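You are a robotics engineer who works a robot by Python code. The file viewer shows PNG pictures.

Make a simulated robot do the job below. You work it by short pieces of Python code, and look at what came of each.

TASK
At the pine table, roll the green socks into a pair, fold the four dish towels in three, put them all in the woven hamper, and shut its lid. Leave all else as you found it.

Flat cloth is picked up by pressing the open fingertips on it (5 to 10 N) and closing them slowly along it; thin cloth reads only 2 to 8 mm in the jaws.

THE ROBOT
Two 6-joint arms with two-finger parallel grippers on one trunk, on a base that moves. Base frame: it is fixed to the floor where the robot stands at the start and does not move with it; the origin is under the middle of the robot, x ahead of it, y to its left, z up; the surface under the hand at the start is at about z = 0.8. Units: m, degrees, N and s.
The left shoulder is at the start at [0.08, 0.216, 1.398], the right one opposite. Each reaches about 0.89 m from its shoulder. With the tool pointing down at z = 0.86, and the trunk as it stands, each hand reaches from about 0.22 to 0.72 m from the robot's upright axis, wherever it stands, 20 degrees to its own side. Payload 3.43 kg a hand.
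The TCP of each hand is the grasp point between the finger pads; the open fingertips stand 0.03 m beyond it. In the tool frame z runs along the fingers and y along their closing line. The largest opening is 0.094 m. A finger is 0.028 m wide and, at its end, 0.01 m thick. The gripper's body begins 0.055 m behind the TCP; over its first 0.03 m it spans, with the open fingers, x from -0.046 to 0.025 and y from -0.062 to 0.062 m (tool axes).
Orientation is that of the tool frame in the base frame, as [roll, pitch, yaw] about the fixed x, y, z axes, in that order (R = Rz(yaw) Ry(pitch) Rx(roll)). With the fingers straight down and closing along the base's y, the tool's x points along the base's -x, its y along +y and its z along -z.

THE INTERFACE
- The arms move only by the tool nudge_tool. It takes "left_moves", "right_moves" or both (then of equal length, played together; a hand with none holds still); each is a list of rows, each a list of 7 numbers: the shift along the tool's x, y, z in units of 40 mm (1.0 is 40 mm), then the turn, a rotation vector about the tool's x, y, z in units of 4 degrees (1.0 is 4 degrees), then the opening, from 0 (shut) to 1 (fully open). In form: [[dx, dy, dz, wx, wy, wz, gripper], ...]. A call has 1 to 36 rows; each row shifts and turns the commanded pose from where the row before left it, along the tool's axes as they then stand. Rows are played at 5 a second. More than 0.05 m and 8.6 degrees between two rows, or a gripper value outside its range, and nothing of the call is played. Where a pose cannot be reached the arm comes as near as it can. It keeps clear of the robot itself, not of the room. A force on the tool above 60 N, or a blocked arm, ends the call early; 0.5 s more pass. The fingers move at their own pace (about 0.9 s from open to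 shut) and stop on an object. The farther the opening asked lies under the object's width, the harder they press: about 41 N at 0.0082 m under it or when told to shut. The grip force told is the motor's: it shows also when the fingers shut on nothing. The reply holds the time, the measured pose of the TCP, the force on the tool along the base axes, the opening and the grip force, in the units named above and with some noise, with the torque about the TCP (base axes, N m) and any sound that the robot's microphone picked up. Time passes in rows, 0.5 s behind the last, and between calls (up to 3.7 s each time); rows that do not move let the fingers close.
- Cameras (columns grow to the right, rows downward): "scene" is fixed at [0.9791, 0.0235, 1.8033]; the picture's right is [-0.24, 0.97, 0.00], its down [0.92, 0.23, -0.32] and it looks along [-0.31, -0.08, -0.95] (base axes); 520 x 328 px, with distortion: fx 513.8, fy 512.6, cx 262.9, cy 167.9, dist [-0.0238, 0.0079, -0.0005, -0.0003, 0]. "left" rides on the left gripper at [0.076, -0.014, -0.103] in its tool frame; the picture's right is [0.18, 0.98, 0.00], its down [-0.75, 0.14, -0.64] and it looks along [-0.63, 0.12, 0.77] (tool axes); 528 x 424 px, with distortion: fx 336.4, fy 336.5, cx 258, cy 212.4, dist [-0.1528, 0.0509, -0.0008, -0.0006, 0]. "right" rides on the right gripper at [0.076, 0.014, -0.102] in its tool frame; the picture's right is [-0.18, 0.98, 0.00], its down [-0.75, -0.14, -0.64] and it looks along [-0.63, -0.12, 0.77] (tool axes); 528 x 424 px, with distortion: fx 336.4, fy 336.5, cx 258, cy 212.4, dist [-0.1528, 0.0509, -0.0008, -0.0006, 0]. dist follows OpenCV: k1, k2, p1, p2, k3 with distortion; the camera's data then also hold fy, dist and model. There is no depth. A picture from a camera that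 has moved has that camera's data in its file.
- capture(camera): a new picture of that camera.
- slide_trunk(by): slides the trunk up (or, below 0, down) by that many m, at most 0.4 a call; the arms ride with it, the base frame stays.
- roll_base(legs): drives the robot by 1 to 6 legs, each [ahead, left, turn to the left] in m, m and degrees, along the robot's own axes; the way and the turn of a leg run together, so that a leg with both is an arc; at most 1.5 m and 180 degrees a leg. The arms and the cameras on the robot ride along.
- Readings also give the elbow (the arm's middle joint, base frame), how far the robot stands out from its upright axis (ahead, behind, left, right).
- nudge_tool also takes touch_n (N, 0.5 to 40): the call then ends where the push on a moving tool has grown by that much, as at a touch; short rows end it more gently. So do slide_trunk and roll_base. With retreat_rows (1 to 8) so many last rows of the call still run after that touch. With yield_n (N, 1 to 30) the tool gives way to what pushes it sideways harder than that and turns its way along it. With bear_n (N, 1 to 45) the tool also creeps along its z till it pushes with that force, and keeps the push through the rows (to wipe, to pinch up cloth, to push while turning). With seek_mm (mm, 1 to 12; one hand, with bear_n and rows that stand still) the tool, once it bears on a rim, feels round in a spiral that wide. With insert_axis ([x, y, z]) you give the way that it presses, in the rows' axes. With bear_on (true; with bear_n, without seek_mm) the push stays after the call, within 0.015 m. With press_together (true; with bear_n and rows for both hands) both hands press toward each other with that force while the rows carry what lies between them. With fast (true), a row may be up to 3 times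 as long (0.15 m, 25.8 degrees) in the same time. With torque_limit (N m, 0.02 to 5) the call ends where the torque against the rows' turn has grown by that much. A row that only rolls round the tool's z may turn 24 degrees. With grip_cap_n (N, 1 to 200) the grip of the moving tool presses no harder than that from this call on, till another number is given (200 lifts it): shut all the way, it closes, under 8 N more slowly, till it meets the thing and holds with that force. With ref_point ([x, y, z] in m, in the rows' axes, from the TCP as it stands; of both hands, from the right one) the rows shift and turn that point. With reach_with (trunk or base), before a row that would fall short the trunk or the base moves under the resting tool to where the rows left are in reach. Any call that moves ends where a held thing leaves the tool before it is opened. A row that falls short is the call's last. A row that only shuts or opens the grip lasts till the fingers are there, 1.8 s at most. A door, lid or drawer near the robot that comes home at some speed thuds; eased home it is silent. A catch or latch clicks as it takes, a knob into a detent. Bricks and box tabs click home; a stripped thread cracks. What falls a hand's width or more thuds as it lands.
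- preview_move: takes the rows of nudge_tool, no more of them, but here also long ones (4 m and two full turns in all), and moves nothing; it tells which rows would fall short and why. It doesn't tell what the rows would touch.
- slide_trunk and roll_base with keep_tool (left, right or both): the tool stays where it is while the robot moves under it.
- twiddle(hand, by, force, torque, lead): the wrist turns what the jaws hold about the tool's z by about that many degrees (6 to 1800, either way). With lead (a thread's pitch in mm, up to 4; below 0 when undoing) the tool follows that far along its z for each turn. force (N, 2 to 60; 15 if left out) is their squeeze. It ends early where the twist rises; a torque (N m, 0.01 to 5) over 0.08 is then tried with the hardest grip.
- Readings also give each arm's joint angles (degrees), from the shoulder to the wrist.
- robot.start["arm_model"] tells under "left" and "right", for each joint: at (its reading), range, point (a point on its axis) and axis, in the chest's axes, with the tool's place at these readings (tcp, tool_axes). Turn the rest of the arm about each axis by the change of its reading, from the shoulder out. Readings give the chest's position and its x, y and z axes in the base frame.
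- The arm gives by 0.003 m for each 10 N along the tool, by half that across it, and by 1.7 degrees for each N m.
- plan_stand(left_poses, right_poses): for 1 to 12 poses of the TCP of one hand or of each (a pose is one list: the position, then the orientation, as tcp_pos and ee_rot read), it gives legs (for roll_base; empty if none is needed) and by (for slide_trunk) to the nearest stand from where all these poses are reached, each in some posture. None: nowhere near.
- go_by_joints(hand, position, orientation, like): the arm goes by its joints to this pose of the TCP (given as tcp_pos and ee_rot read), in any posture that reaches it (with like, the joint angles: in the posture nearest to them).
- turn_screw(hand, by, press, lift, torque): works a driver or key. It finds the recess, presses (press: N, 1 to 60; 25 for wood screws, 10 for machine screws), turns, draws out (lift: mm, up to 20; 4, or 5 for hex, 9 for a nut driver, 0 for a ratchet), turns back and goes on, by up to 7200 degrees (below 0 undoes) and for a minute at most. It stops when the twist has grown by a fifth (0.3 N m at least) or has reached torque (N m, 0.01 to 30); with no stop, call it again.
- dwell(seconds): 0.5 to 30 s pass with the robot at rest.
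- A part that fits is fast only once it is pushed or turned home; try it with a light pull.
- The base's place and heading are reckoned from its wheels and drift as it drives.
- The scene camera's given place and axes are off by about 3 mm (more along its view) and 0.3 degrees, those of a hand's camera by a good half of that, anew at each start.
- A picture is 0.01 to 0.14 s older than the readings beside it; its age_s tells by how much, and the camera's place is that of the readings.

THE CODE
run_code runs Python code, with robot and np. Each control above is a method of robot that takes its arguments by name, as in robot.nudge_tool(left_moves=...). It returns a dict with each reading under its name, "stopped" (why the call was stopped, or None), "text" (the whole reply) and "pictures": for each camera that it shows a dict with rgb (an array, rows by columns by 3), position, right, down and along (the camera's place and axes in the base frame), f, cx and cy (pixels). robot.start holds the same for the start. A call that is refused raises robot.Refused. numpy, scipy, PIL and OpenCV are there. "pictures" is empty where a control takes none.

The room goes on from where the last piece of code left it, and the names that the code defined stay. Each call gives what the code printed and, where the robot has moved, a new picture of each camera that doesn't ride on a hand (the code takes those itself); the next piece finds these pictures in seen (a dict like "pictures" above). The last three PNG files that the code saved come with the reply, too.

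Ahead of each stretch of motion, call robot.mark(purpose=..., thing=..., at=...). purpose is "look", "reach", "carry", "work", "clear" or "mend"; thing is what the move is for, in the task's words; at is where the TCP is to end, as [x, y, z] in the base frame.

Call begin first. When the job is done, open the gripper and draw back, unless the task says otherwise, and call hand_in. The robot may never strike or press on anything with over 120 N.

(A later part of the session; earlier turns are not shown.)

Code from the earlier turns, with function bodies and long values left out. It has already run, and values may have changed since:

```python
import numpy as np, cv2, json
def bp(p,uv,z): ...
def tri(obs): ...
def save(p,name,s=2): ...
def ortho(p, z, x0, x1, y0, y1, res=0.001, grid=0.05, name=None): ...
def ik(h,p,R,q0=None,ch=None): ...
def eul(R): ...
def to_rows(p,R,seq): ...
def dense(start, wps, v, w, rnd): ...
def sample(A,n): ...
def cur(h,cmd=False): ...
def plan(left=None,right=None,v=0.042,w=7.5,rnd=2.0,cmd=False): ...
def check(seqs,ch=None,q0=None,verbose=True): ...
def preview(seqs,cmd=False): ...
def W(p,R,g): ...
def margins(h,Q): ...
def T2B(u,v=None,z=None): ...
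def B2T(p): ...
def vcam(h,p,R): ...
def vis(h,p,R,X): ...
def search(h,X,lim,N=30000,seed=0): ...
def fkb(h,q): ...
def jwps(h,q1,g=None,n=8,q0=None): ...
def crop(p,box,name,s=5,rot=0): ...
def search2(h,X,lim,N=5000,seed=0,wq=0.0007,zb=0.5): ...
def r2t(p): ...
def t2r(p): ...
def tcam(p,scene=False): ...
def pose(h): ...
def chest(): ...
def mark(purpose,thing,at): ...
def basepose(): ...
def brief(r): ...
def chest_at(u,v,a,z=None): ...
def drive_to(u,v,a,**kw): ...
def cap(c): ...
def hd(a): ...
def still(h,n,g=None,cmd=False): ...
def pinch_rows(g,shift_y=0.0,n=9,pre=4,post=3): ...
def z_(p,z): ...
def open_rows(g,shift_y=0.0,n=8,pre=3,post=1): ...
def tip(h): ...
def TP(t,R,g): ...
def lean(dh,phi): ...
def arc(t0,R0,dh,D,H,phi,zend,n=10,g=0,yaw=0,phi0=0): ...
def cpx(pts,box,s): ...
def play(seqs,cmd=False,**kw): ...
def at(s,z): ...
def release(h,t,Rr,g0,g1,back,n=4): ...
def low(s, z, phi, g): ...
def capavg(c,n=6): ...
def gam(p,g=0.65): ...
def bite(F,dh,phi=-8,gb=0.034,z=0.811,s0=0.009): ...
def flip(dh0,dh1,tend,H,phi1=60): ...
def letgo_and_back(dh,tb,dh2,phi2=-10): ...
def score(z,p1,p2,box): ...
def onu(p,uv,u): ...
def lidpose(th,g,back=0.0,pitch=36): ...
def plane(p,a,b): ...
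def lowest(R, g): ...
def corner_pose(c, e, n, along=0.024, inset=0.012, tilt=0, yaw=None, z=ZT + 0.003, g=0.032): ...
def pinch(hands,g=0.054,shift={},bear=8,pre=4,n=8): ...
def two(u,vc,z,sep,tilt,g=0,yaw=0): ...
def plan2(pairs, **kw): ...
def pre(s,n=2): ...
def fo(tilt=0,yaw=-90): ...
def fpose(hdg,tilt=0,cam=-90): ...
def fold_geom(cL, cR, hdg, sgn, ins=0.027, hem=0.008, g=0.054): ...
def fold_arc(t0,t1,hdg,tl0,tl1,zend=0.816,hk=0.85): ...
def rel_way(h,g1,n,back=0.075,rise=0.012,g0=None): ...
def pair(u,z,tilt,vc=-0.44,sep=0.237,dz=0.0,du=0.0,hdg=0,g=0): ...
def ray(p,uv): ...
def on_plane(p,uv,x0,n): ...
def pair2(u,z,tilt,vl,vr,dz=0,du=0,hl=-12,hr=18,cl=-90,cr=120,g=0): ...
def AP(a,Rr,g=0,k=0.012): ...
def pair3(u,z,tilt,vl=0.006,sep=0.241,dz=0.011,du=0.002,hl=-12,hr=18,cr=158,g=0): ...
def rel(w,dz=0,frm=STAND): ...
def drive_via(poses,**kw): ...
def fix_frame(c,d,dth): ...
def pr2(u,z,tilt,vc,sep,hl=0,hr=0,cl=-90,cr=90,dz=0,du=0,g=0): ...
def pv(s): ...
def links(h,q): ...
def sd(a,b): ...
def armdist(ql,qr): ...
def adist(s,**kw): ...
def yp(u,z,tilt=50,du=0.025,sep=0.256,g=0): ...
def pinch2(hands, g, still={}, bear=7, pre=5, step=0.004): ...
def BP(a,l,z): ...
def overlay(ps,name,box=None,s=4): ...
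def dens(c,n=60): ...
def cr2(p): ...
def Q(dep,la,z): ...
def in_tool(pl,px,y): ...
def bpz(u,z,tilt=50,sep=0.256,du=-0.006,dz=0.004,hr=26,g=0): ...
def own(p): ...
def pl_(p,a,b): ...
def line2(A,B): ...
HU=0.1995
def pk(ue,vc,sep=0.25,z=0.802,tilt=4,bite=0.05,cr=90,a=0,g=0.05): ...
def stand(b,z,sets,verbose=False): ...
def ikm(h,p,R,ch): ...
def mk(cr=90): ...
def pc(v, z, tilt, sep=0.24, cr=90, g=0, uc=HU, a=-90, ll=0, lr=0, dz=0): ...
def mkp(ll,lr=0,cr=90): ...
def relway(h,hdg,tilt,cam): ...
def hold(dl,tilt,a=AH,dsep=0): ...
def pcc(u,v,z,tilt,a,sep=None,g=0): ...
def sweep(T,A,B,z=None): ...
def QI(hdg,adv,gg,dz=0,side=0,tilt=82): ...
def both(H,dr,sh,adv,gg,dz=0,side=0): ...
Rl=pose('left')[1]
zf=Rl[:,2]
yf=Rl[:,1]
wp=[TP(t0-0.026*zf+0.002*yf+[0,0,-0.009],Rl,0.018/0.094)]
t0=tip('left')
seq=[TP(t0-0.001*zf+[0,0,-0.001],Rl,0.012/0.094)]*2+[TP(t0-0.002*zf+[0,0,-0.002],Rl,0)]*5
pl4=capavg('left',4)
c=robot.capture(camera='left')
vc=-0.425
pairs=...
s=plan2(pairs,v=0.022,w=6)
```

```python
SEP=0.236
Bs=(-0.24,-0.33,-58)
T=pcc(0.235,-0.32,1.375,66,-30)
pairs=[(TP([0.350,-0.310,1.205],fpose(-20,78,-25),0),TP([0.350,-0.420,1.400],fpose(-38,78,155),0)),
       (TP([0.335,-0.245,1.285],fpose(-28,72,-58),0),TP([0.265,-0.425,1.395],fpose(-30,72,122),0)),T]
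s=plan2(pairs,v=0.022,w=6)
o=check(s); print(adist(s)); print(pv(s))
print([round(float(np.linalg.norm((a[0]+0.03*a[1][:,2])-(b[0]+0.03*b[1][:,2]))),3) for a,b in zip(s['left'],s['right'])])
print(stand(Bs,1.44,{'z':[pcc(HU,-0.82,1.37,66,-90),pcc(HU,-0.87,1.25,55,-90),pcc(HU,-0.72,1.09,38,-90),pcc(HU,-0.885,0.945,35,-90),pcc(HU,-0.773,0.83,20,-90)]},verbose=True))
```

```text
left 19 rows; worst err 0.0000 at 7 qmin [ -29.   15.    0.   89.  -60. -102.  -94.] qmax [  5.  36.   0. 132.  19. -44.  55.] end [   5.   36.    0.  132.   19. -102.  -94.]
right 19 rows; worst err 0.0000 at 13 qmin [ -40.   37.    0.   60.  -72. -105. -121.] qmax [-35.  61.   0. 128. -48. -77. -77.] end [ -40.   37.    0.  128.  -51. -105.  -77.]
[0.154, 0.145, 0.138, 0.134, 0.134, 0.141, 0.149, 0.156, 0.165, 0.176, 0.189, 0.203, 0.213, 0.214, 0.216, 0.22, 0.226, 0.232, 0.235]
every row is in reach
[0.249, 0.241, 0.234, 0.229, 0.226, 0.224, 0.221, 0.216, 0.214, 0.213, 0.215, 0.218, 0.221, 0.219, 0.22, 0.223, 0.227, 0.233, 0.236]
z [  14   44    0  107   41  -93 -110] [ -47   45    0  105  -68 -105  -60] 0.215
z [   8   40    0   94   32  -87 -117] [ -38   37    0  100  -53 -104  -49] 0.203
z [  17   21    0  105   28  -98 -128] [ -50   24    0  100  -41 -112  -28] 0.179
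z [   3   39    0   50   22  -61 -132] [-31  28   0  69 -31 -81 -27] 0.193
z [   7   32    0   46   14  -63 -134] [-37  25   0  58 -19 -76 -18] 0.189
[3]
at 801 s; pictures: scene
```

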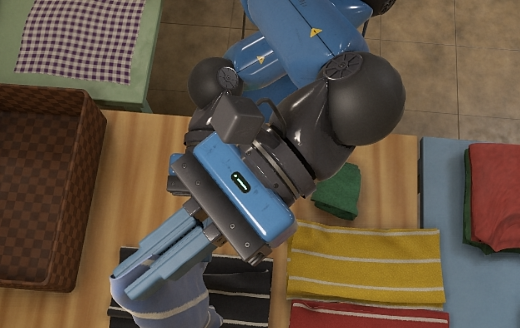

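```python
mark('mend','blue dish towel',T[1][0])
r=play(s)
ps=capavg('scene',3);pl=capavg('left',3);pr=capavg('right',3)
save(gam(pl,0.7),'l.png',2); save(gam(pr,0.7),'r.png',2); save(ps,'s.png',2)
```

```text
t 805.1 stopped: None
  left [ 0.2688 -0.2044  1.3876] z [ 0.79 -0.46 -0.41] y [ 0.35 -0.21  0.91] F [ 1.1 -3.4 -2.1] gap 0.0023 gf 5.6 q [5, 36, 0, 132, 19, -103, -94]
  right [ 0.1519 -0.4066  1.3866] z [ 0.79 -0.47 -0.41] y [-0.35  0.2  -0.91] F [ 2.4 -1.4 -1.3] gap 0.0064 gf 10.4 q [-40, 37, 0, 128, -52, -105, -77]
  base [ -0.362  -0.241 -14.2  ] chest z 1.4405
  | stops so far: 1
at 807 s; pictures: scene, l.png, r.png, s.png
```

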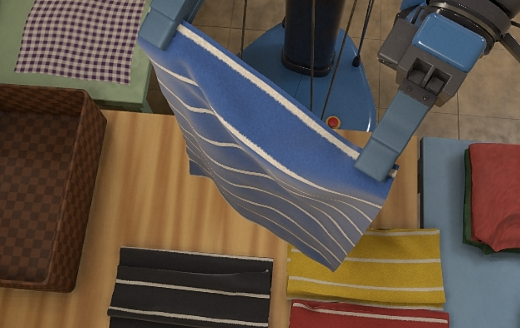

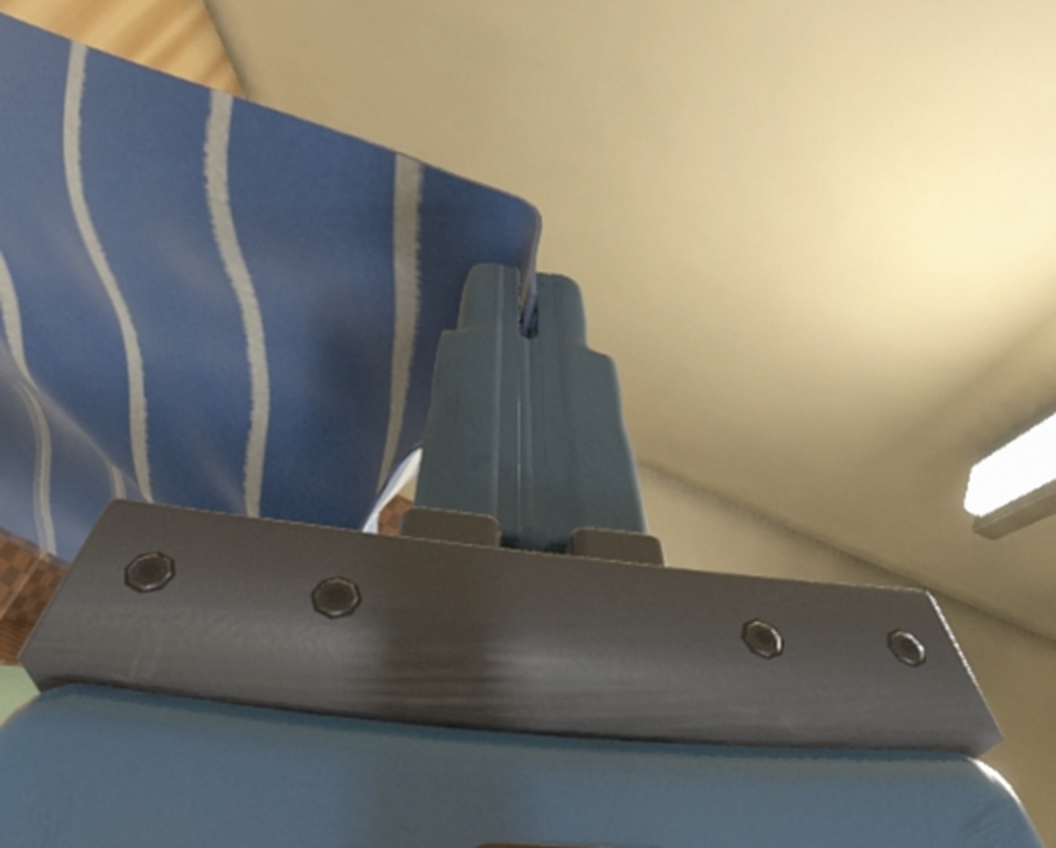

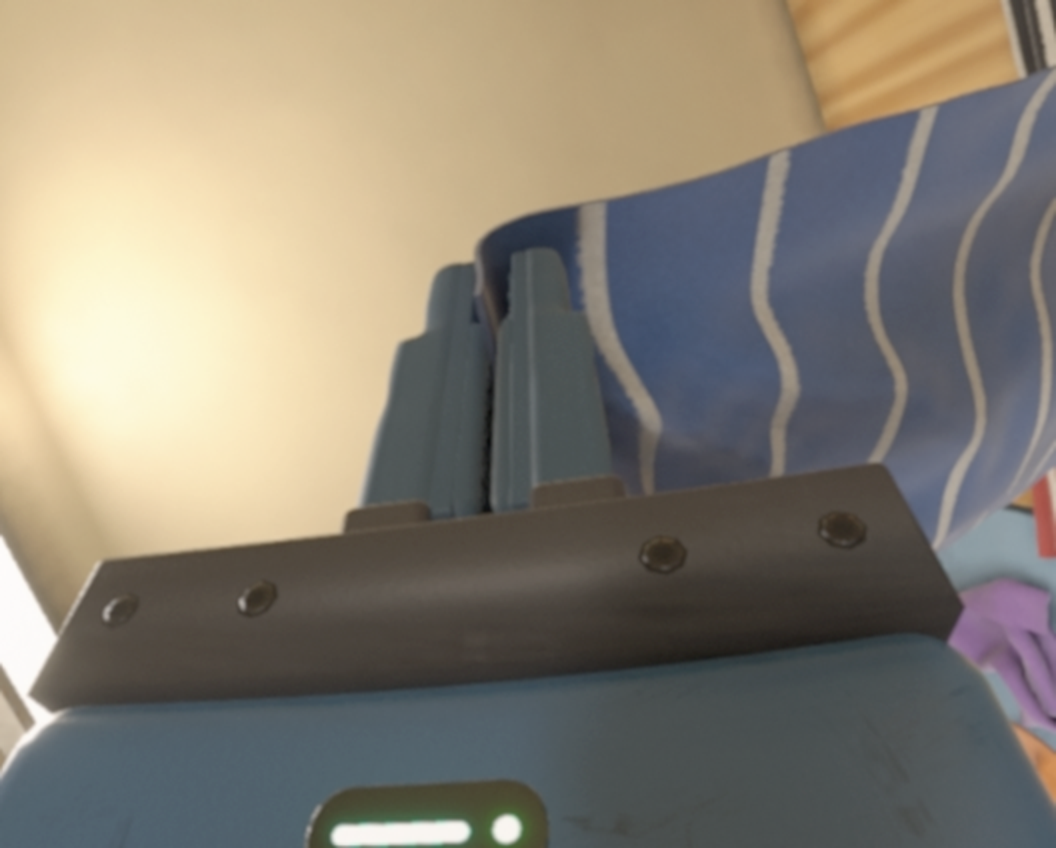

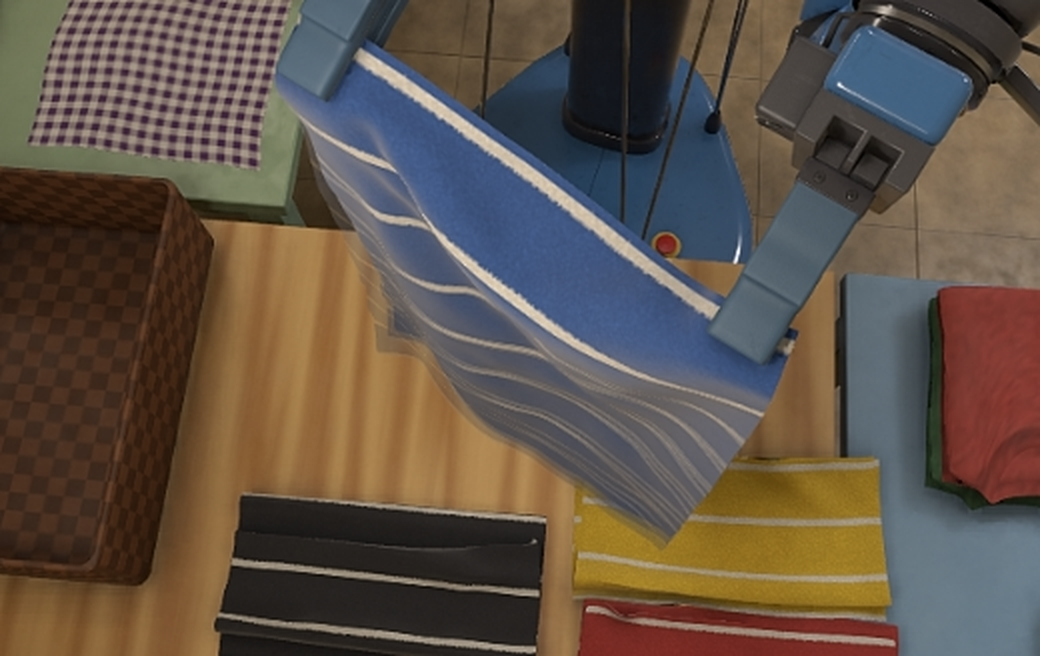

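```python
mark('carry','blue dish towel',np.array([0.08,-0.82,1.38]))
r=drive_to(*Bs)
ps=capavg('scene',3);pl=capavg('left',3);pr=capavg('right',3)
save(gam(pl,0.7),'l.png',2); save(gam(pr,0.7),'r.png',2); overlay(ps,'s.png',s=2)
print(tip('left'),tip('right'))
```

```text
t 810.0 stopped: None
  left [ 0.2432 -0.7314  1.3871] z [ 0.27 -0.87 -0.41] y [ 0.12 -0.39  0.91] F [-1.6 -1.8 -1.9] gap 0.0023 gf 6.0 q [4, 36, 0, 132, 19, -103, -94]
  right [ 0.0204 -0.7997  1.3865] z [ 0.26 -0.88 -0.41] y [-0.12  0.39 -0.91] F [ 0.3  1.  -1.7] gap 0.0064 gf 10.1 q [-40, 37, 0, 128, -52, -105, -77]
  base [ -0.243  -0.327 -57.2  ] chest z 1.4405
  | stops so far: 1
[ 0.2513 -0.7575  1.3749] [ 0.0281 -0.826   1.3743]
at 813 s; pictures: scene, l.png, r.png, s.png
```

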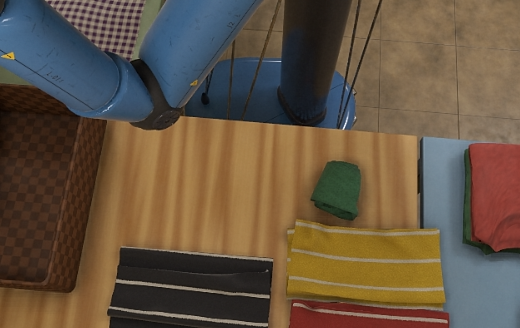

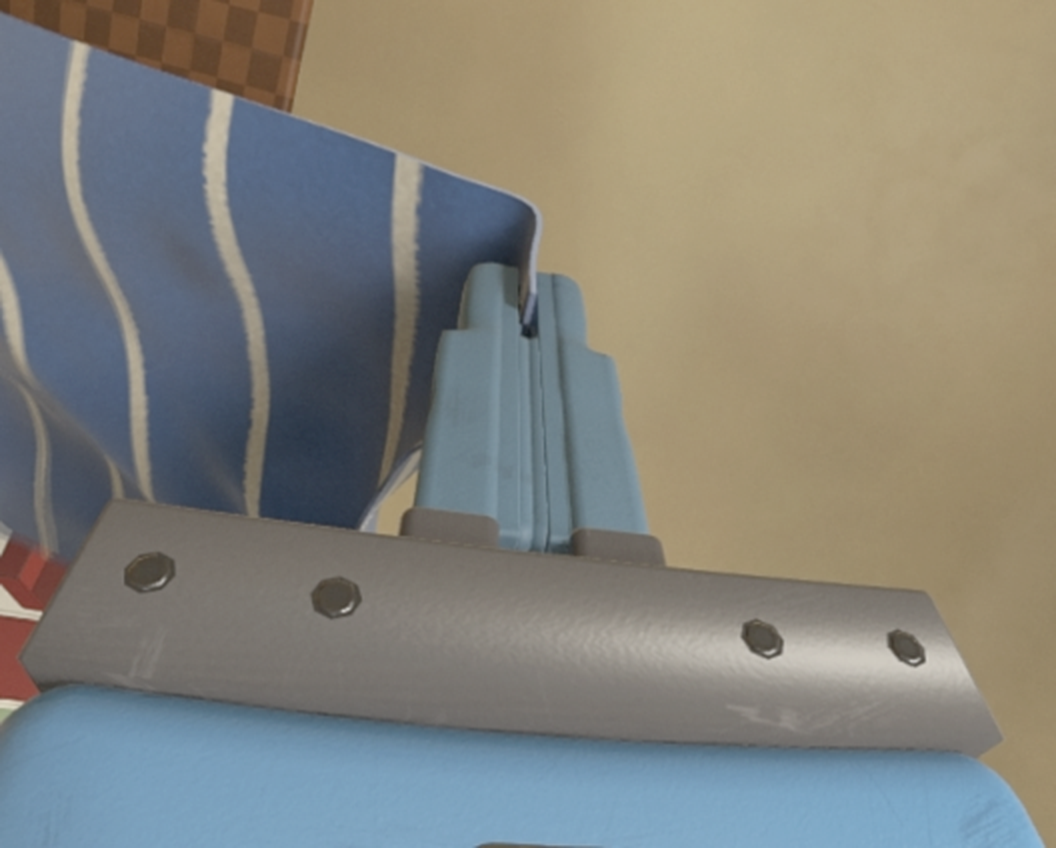

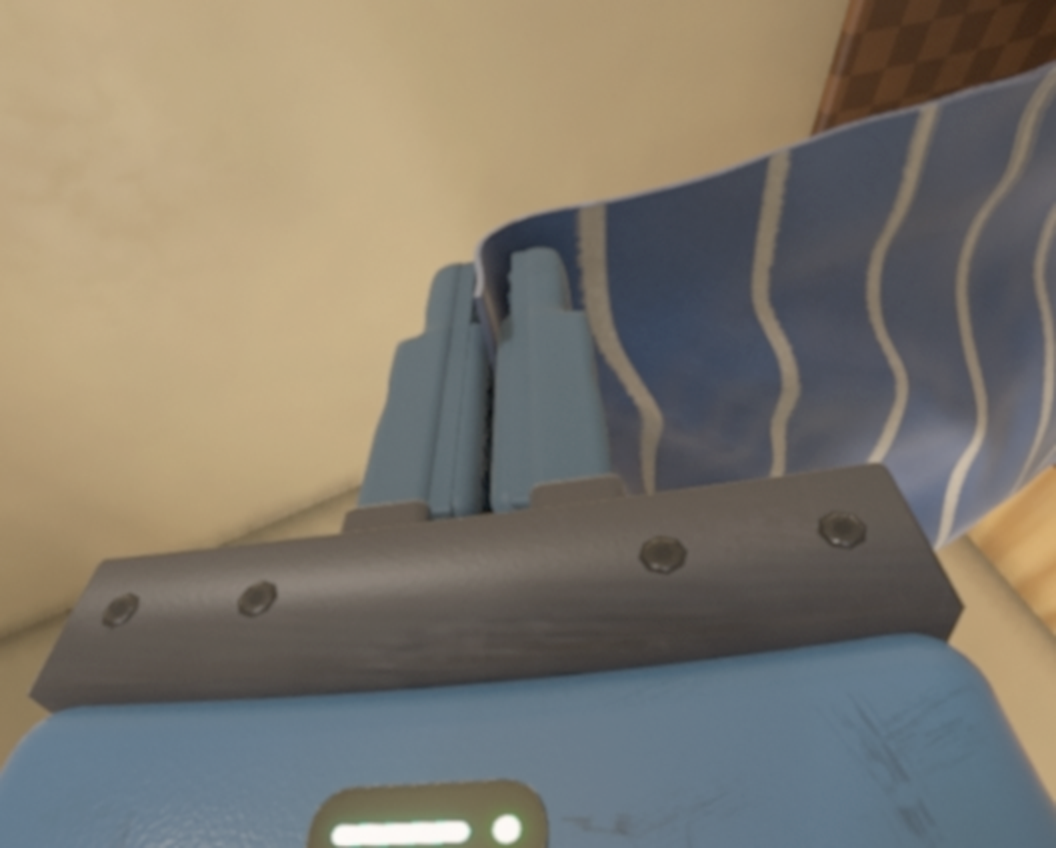

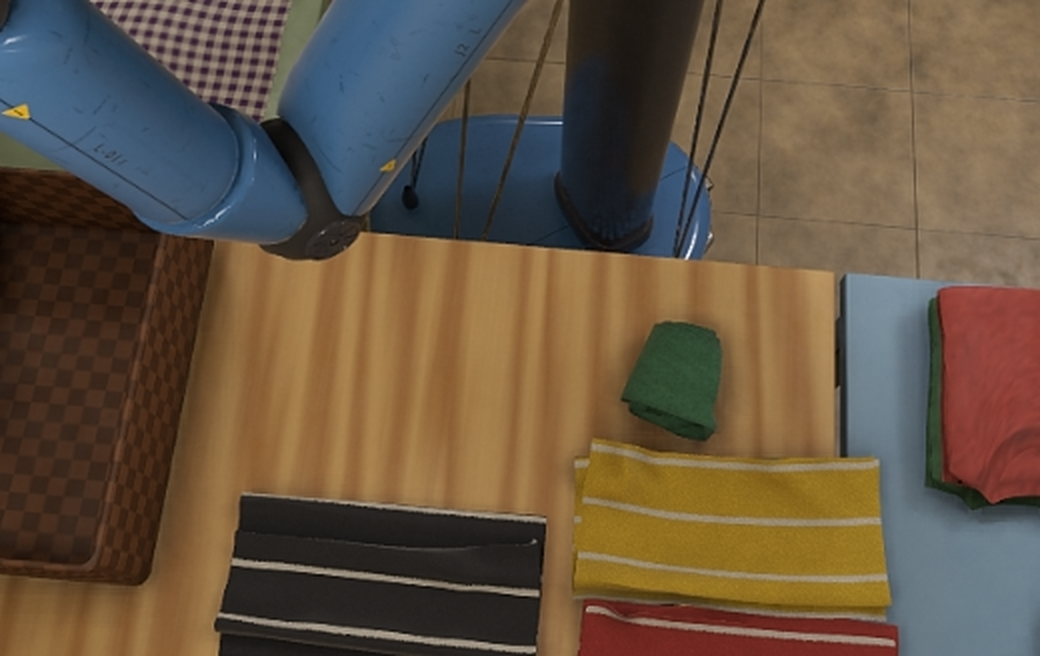

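```python
def hp(v,z,tilt,sep=0.240,dv=0.008,dz=-0.008,uc=None,g=0,a=-90):
    # left grip is shallow, right grip deep: the right tips lead a little
    uc=HU if uc is None else uc
    return TP([uc+sep/2,v,z],fpose(a,tilt,-90),g),TP([uc-sep/2,v-dv,z+dz],fpose(a,tilt,90),g)
s=plan2([hp(-0.785,1.368,63)],v=0.014,w=3,rnd=2.5)
check(s); print(min(adist(s)),pv(s))
r=play(s)
ps=capavg('scene',3);pl=capavg('left',3);pr=capavg('right',3)
save(gam(pl,0.7),'l.png',2); save(gam(pr,0.7),'r.png',2); crop(gam(ps,0.7),(0,40,200,328),'s.png',4)
```

```text
left 9 rows; worst err 0.0000 at 8 qmin [   5.   36.    0.  110.   20. -102. -109.] qmax [ 16.  44.   0. 132.  43. -99. -95.] end [  16.   44.    0.  110.   43.  -99. -109.]
right 9 rows; worst err 0.0000 at 8 qmin [ -48.   37.    0.  106.  -69. -109.  -77.] qmax [ -40.   44.    0.  127.  -53. -105.  -59.] end [ -48.   44.    0.  106.  -69. -109.  -59.]
0.218 every row is in reach
t 816.3 stopped: None
  left [ 0.3185 -0.7572  1.3822] z [ 0.   -0.89 -0.45] y [-0.   -0.45  0.89] F [-0.9 -2.5 -2.7] gap 0.0023 gf 5.8 q [16, 44, 0, 110, 43, -99, -109]
  right [ 0.0784 -0.7644  1.3736] z [ 0.   -0.89 -0.46] y [-0.    0.46 -0.89] F [-1.1 -0.6 -3.2] gap 0.0064 gf 10.2 q [-48, 44, 0, 107, -69, -109, -60]
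  base [ -0.243  -0.327 -57.2  ] chest z 1.4405
  | stops so far: 1
at 817 s; pictures: scene, l.png, r.png, s.png
```

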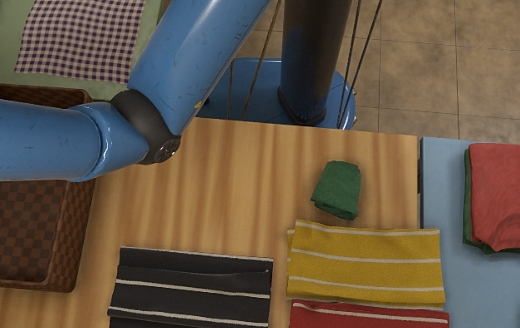

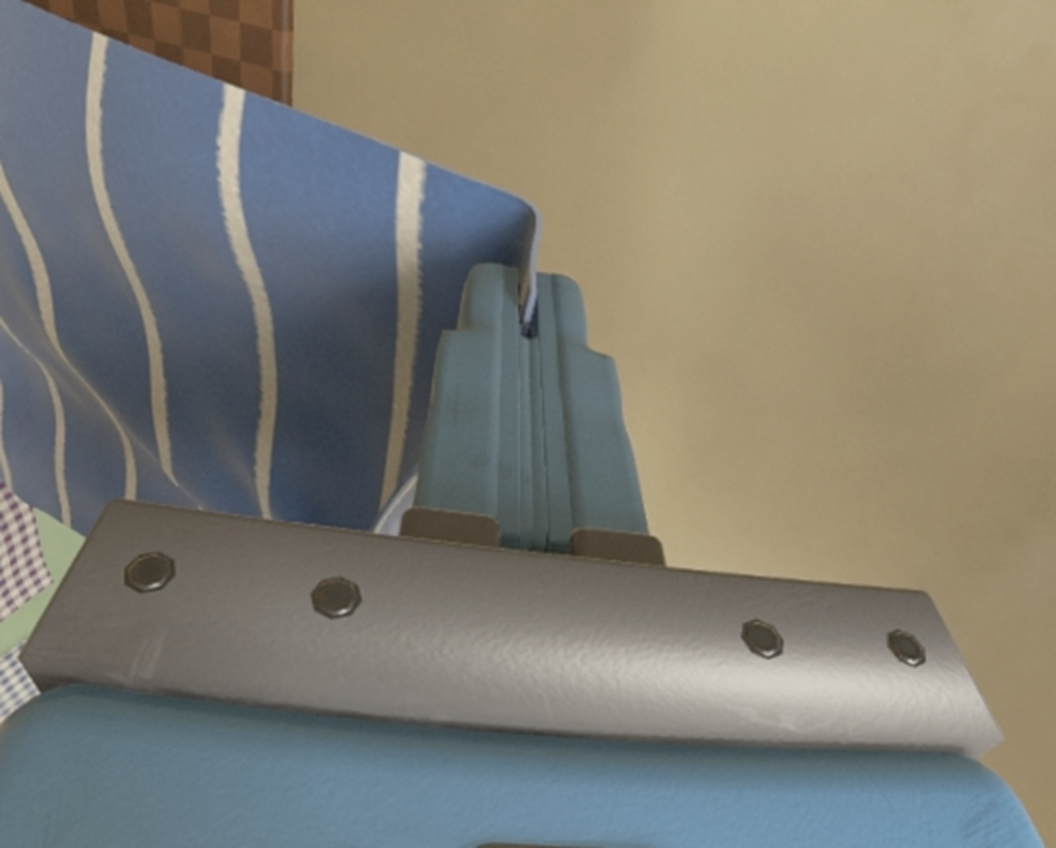

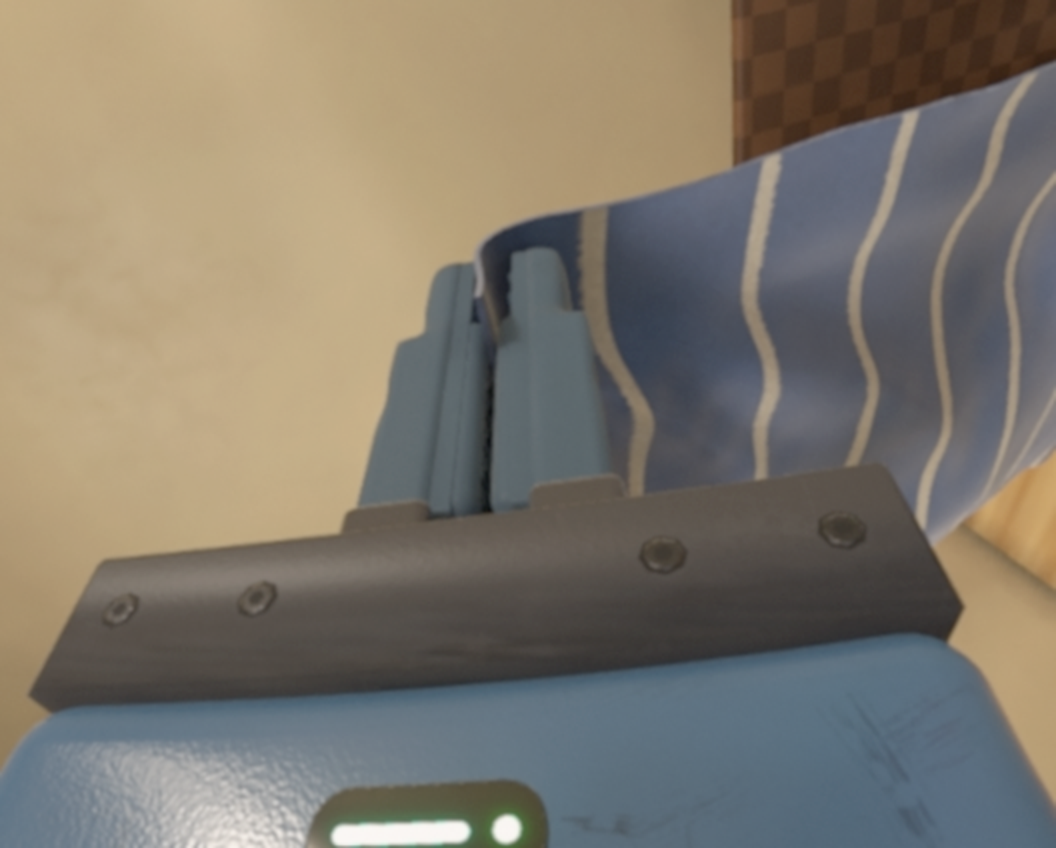

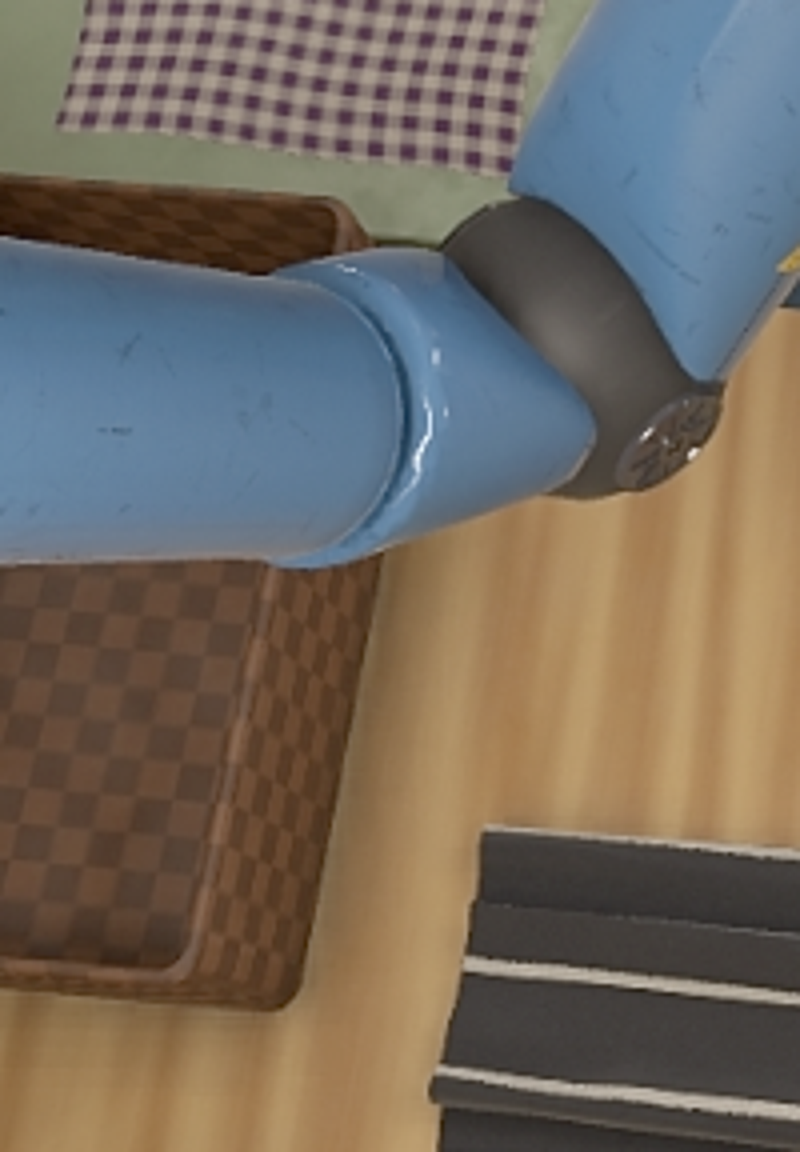

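```python
print('lid top L',[bp(pl,(x/2,y/2),1.175)[0].round(3) for x,y in [(293,5),(292,100)]])
print('lid top R',[bp(pr,(x/2,y/2),1.175)[0].round(3) for x,y in [(731,5),(734,160)]])
print('wall',[bp(pr,(x/2,y/2),0.8005)[0].round(3) for x,y in [(965,527),(1054,590)]])
crop(gam(pr,0.7),(428,200,528,330),'r.png',7)
ortho(ps,0.925,-0.03,0.42,-0.82,-0.6,res=0.0005,name='o.png');
```

```text
lid top L [array([ 0.339, -0.926,  1.175]), array([ 0.296, -0.926,  1.175])]
lid top R [array([ 0.056, -0.927,  1.175]), array([ 0.128, -0.926,  1.175])]
wall [array([ 0.671, -0.917,  0.8  ]), array([ 0.672, -0.802,  0.8  ])]
at 817 s; pictures: r.png, o.png
```

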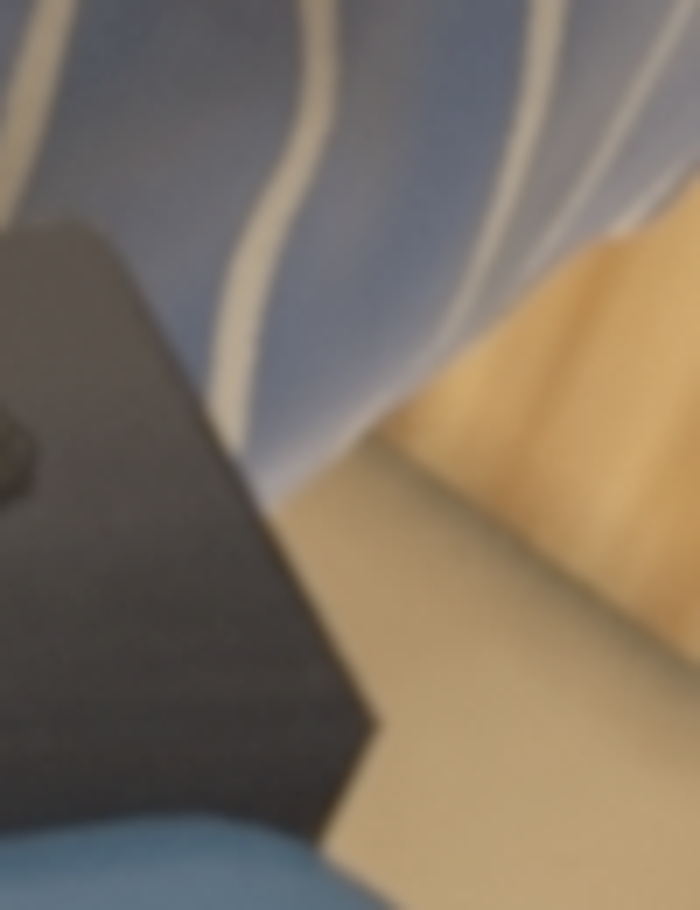

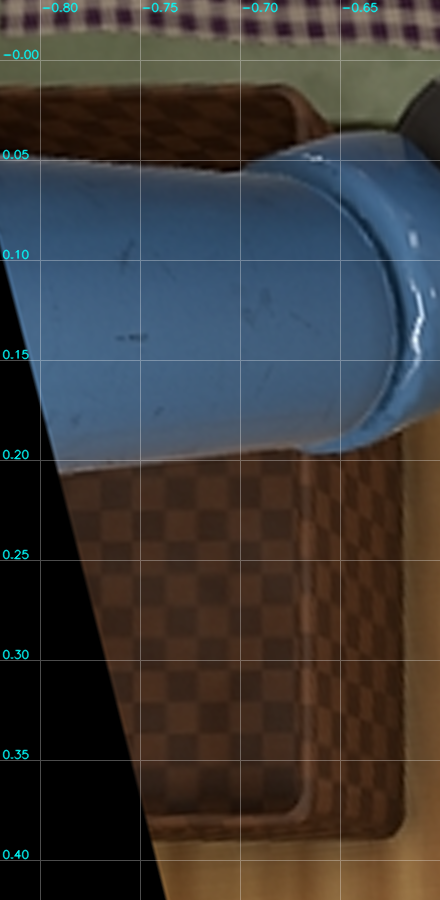

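```python
HU=0.196
pairs=[hp(-0.80,1.315,52,dv=0.006,dz=-0.013),hp(-0.86,1.275,42,dv=0.004,dz=-0.015)]
s=plan2(pairs,v=0.014,w=3,rnd=2.5)
check(s); print(min(adist(s)),pv(s))
r=play(s)
ps=capavg('scene',3);pl=capavg('left',3);pr=capavg('right',3)
save(gam(pl,0.7),'l.png',2); save(gam(pr,0.7),'r.png',2)
```

```text
left 12 rows; worst err 0.0000 at 0 qmin [   6.   44.    0.   88.   25. -104. -115.] qmax [  16.   50.    0.  110.   42.  -99. -110.] end [   6.   50.    0.   88.   25. -102. -115.]
right 12 rows; worst err 0.0025 at 8 qmin [ -48.   42.    0.   99.  -68. -115.  -59.] qmax [ -34.   44.    0.  107.  -43. -110.  -52.] end [ -34.   43.    0.   99.  -43. -115.  -52.]
0.209 every row is in reach
left 12 rows; worst err 0.0000 at 0 qmin [   6.   44.    0.   88.   25. -104. -115.] qmax [  16.   50.    0.  110.   42.  -99. -110.] end [   6.   50.    0.   88.   25. -102. -115.]
right 12 rows; worst err 0.0025 at 8 qmin [ -48.   42.    0.   99.  -68. -115.  -59.] qmax [ -34.   44.    0.  107.  -43. -110.  -52.] end [ -34.   43.    0.   99.  -43. -115.  -52.]
Traceback (most recent call last):
  File "code318", line 5, in <module>
    r=play(s)
  File "code38", line 7, in play
    return _play(seqs,cmd=cmd,**kw)
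  File "code6", line 10, in play
    check(seqs); raise RuntimeError('unreachable '+h)
                 ^^^^^^^^^^^^^^^^^^^^^^^^^^^^^^^^^^^^
RuntimeError: unreachable right
at 817 s; pictures: scene
```

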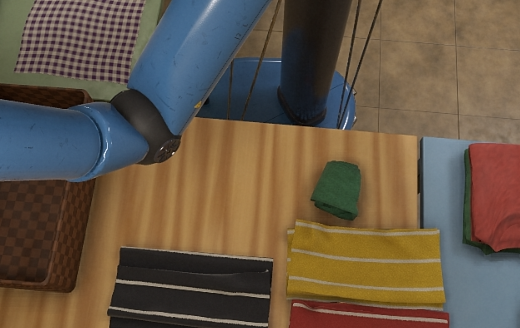

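```python
pairs=[hp(-0.805,1.315,57,dv=0.006,dz=-0.013),hp(-0.86,1.275,47,dv=0.004,dz=-0.015)]
s=plan2(pairs,v=0.014,w=3,rnd=2.5)
check(s); print(min(adist(s)),pv(s))
r=play(s)
ps=capavg('scene',3);pl=capavg('left',3);pr=capavg('right',3)
save(gam(pl,0.7),'l.png',2); save(gam(pr,0.7),'r.png',2)
```

```text
left 12 rows; worst err 0.0000 at 1 qmin [   7.   42.    0.   91.   28.  -99. -115.] qmax [  16.   47.    0.  110.   42.  -98. -110.] end [   7.   47.    0.   91.   28.  -98. -115.]
right 12 rows; worst err 0.0000 at 11 qmin [ -48.   40.    0.  100.  -68. -112.  -59.] qmax [ -36.   44.    0.  107.  -47. -109.  -52.] end [ -36.   41.    0.  100.  -47. -112.  -52.]
0.208 every row is in reach
t 819.4 stopped: None
  left [ 0.3163 -0.8383  1.2947] z [-0.01 -0.73 -0.68] y [ 0.   -0.68  0.73] F [-0.8 -0.6 -1.7] gap 0.0023 gf 5.7 q [7, 47, 0, 91, 28, -98, -115]
  right [ 0.0759 -0.8427  1.2809] z [-0.   -0.73 -0.68] y [ 0.01  0.68 -0.73] F [-0.   1.8 -1.2] gap 0.0064 gf 10.4 q [-36, 42, 0, 100, -47, -112, -52]
  base [ -0.243  -0.327 -57.2  ] chest z 1.4405
  | stops so far: 1
at 821 s; pictures: scene, l.png, r.png
```

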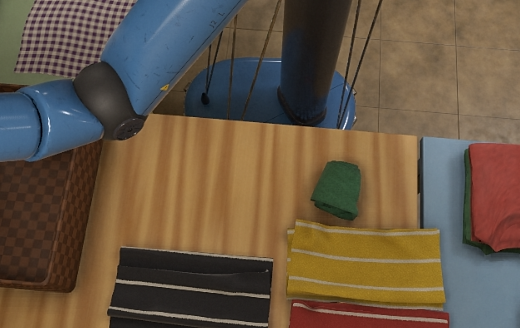

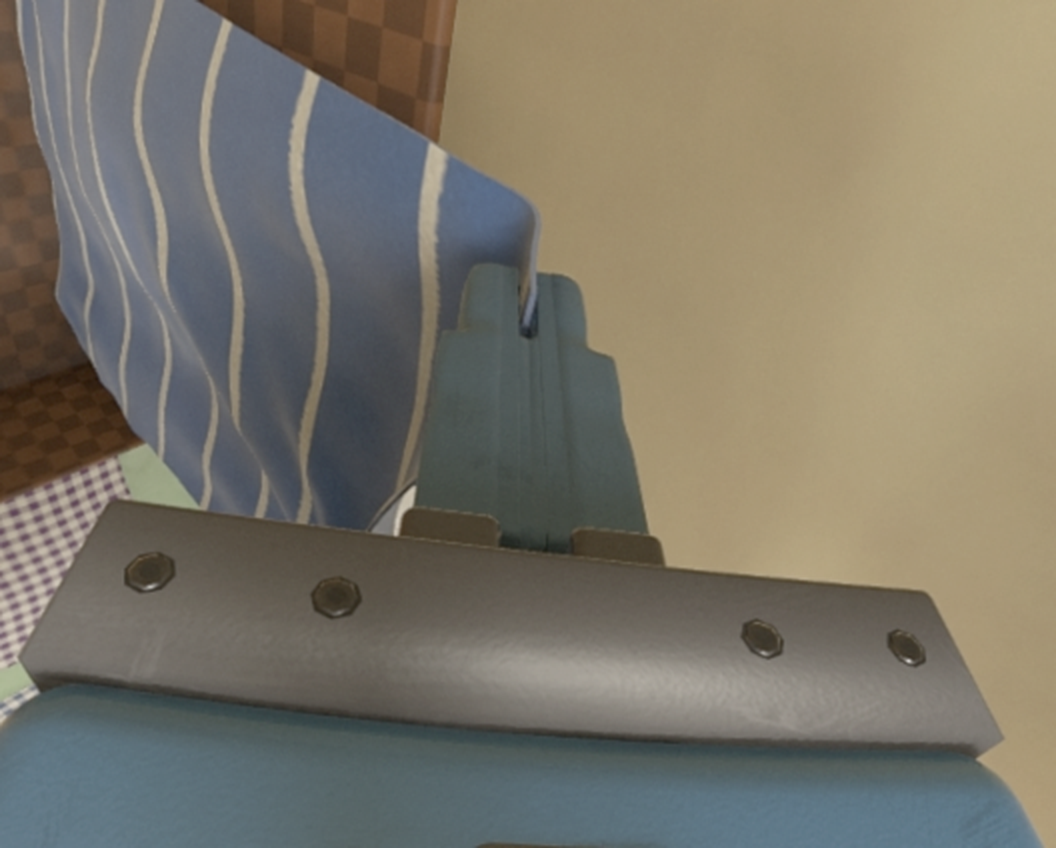

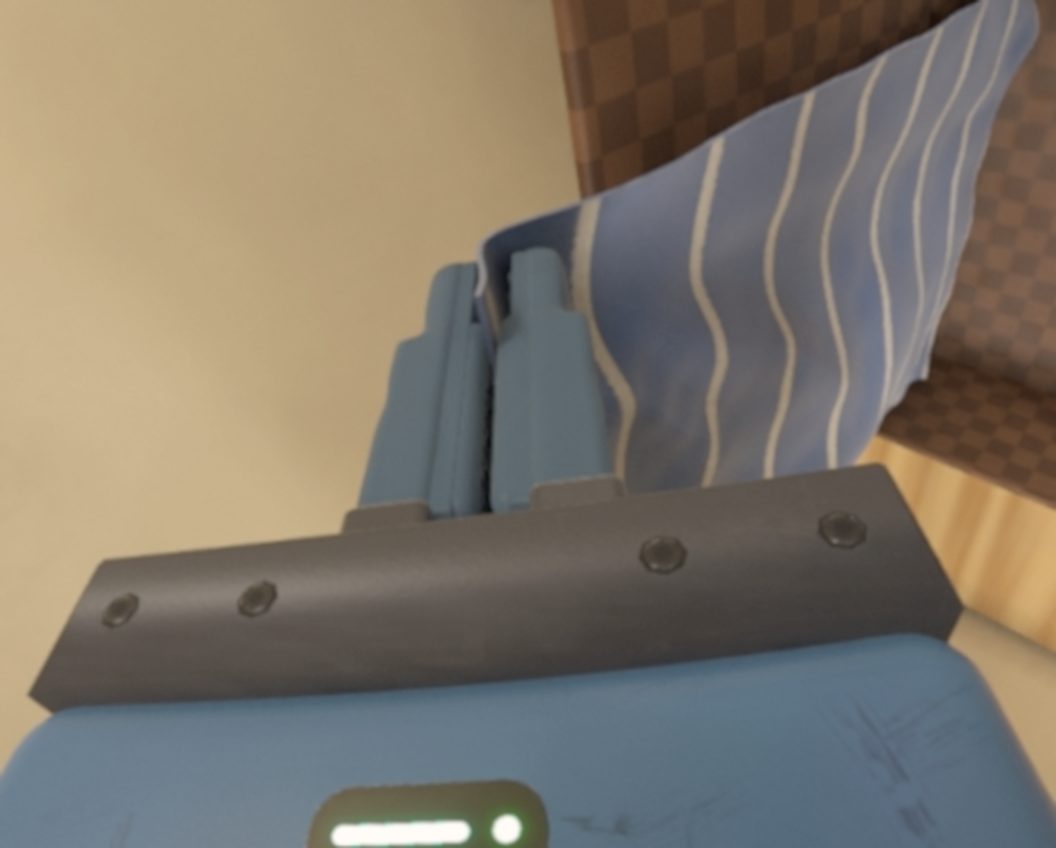

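```python
print('near rim',[bp(pl,(x/2,y/2),0.925)[0].round(3) for x,y in [(2,503),(143,447)]])
print('far rim',[bp(pr,(x/2,y/2),0.925)[0].round(3) for x,y in [(882,437),(1054,505)]])
for z in (0.805,0.815):
    print(z,'near floor',[bp(pl,(x/2,y/2),z)[0].round(3) for x,y in [(2,393),(85,362)]],'far floor',[bp(pr,(x/2,y/2),z)[0].round(3) for x,y in [(935,358),(1054,403)]])
print('lid top',[bp(pl,(x/2,y/2),1.175)[0].round(3) for x,y in [(458,5),(442,135)]],[bp(pr,(x/2,y/2),1.175)[0].round(3) for x,y in [(553,5),(581,195)]])
print('wall',[bp(pr,(x/2,y/2),0.8005)[0].round(3) for x,y in [(965,610),(1054,652)]])
print(tri([(pl,(57/2,297/2)),(pr,(1039/2,28/2))]))
for z in (0.84,0.85,0.86,0.87): print(z,bp(pr,(926/2,378/2),z).round(3))
crop(gam(pl,0.6),(0,0,130,270),'l.png',4); crop(gam(pr,0.6),(400,0,528,270),'r.png',4)
```

```text
near rim [array([-0.003, -0.77 ,  0.925]), array([-0.005, -0.877,  0.925])]
far rim [array([ 0.375, -0.884,  0.925]), array([ 0.373, -0.76 ,  0.925])]
0.805 near floor [array([ 0.002, -0.808,  0.805]), array([ 0.005, -0.879,  0.805])] far floor [array([ 0.374, -0.89 ,  0.805]), array([ 0.38 , -0.791,  0.805])]
0.815 near floor [array([ 0.009, -0.807,  0.815]), array([ 0.012, -0.877,  0.815])] far floor [array([ 0.367, -0.887,  0.815]), array([ 0.373, -0.791,  0.815])]
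lid top [array([ 0.36 , -0.927,  1.175]), array([ 0.316, -0.927,  1.175])] [array([ 0.028, -0.925,  1.175]), array([ 0.092, -0.925,  1.175])]
wall [array([ 0.676, -0.791,  0.8  ]), array([ 0.671, -0.701,  0.8  ])]
(array([ 0.102 , -0.8609,  0.8517]), [0.0006199705318520427, 0.0006199705318518109])
0.84 [[ 0.371 -0.884  0.84 ]]
0.85 [[ 0.364 -0.882  0.85 ]]
0.86 [[ 0.356 -0.879  0.86 ]]
0.87 [[ 0.349 -0.877  0.87 ]]
at 821 s; pictures: l.png, r.png
```

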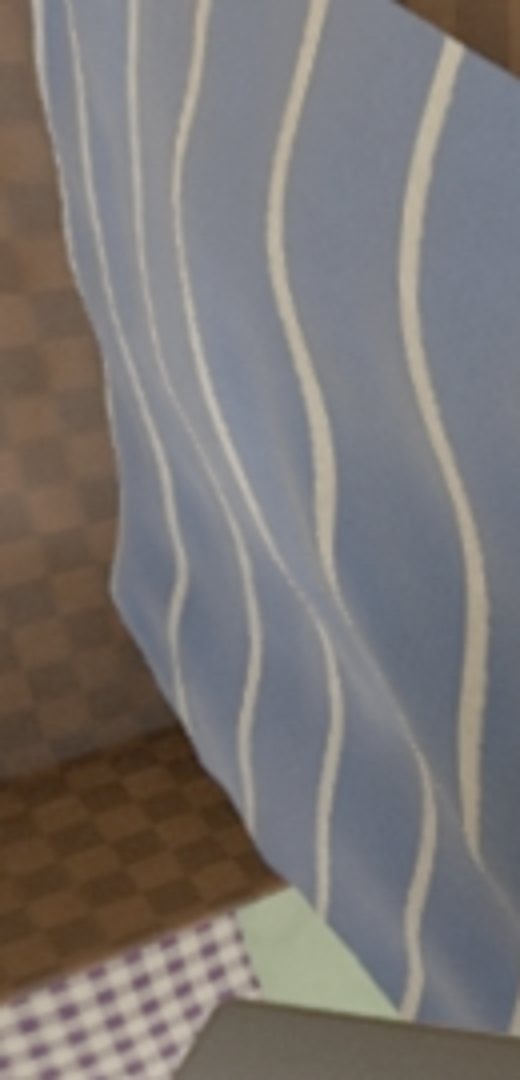

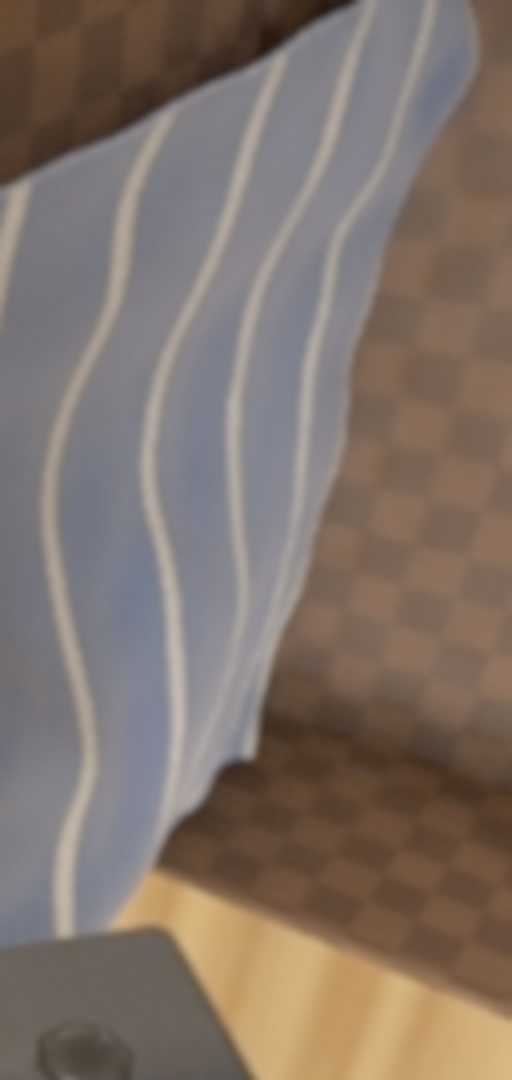

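```python
fix_frame(np.array([0.19,-0.85,0.9]),np.array([0.013,-0.007,0]),0.0)
print(tip('left'),tip('right'))
HU=0.197
K=dict(dv=0.010,dz=-0.012)
pairs=[hp(-0.882,1.252,47,**K),hp(-0.874,1.230,47,**K),hp(-0.742,1.099,40,**K)]
s=plan2(pairs,v=0.015,w=4,rnd=1.2)
check(s); print(min(adist(s)),pv(s))
mark('work','blue dish towel',pairs[-1][1][0])
r=play(s)
ps=capavg('scene',3);pl=capavg('left',3);pr=capavg('right',3)
save(gam(pl,0.7),'l.png',2); save(gam(pr,0.7),'r.png',2)
```

```text
[ 0.3291 -0.8673  1.2743] [ 0.0888 -0.8716  1.2604]
left 17 rows; worst err 0.0000 at 3 qmin [   5.   22.    0.   90.   26.  -97. -126.] qmax [  14.   47.    0.  105.   28.  -93. -115.] end [  14.   22.    0.  105.   28.  -96. -126.]
right 17 rows; worst err 0.0000 at 16 qmin [ -47.   22.    0.  100.  -47. -111.  -51.] qmax [ -33.   41.    0.  103.  -42. -108.  -30.] end [ -47.   22.    0.  102.  -42. -109.  -30.]
0.187 every row is in reach
t 824.6 stopped: None
  left [ 0.3166 -0.7214  1.1228] z [ 0.01 -0.64 -0.77] y [ 0.   -0.77  0.64] F [-1.1 -3.   1.1] gap 0.0023 gf 5.8 q [14, 22, 0, 106, 27, -96, -125]
  right [ 0.0759 -0.7327  1.11  ] z [-0.   -0.65 -0.76] y [-0.    0.76 -0.65] F [-0.2 -1.6 -1.5] gap 0.0064 gf 10.3 q [-47, 22, 0, 102, -42, -110, -31]
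  base [ -0.23   -0.334 -57.2  ] chest z 1.4405
  | stops so far: 1
at 825 s; pictures: scene, l.png, r.png
```

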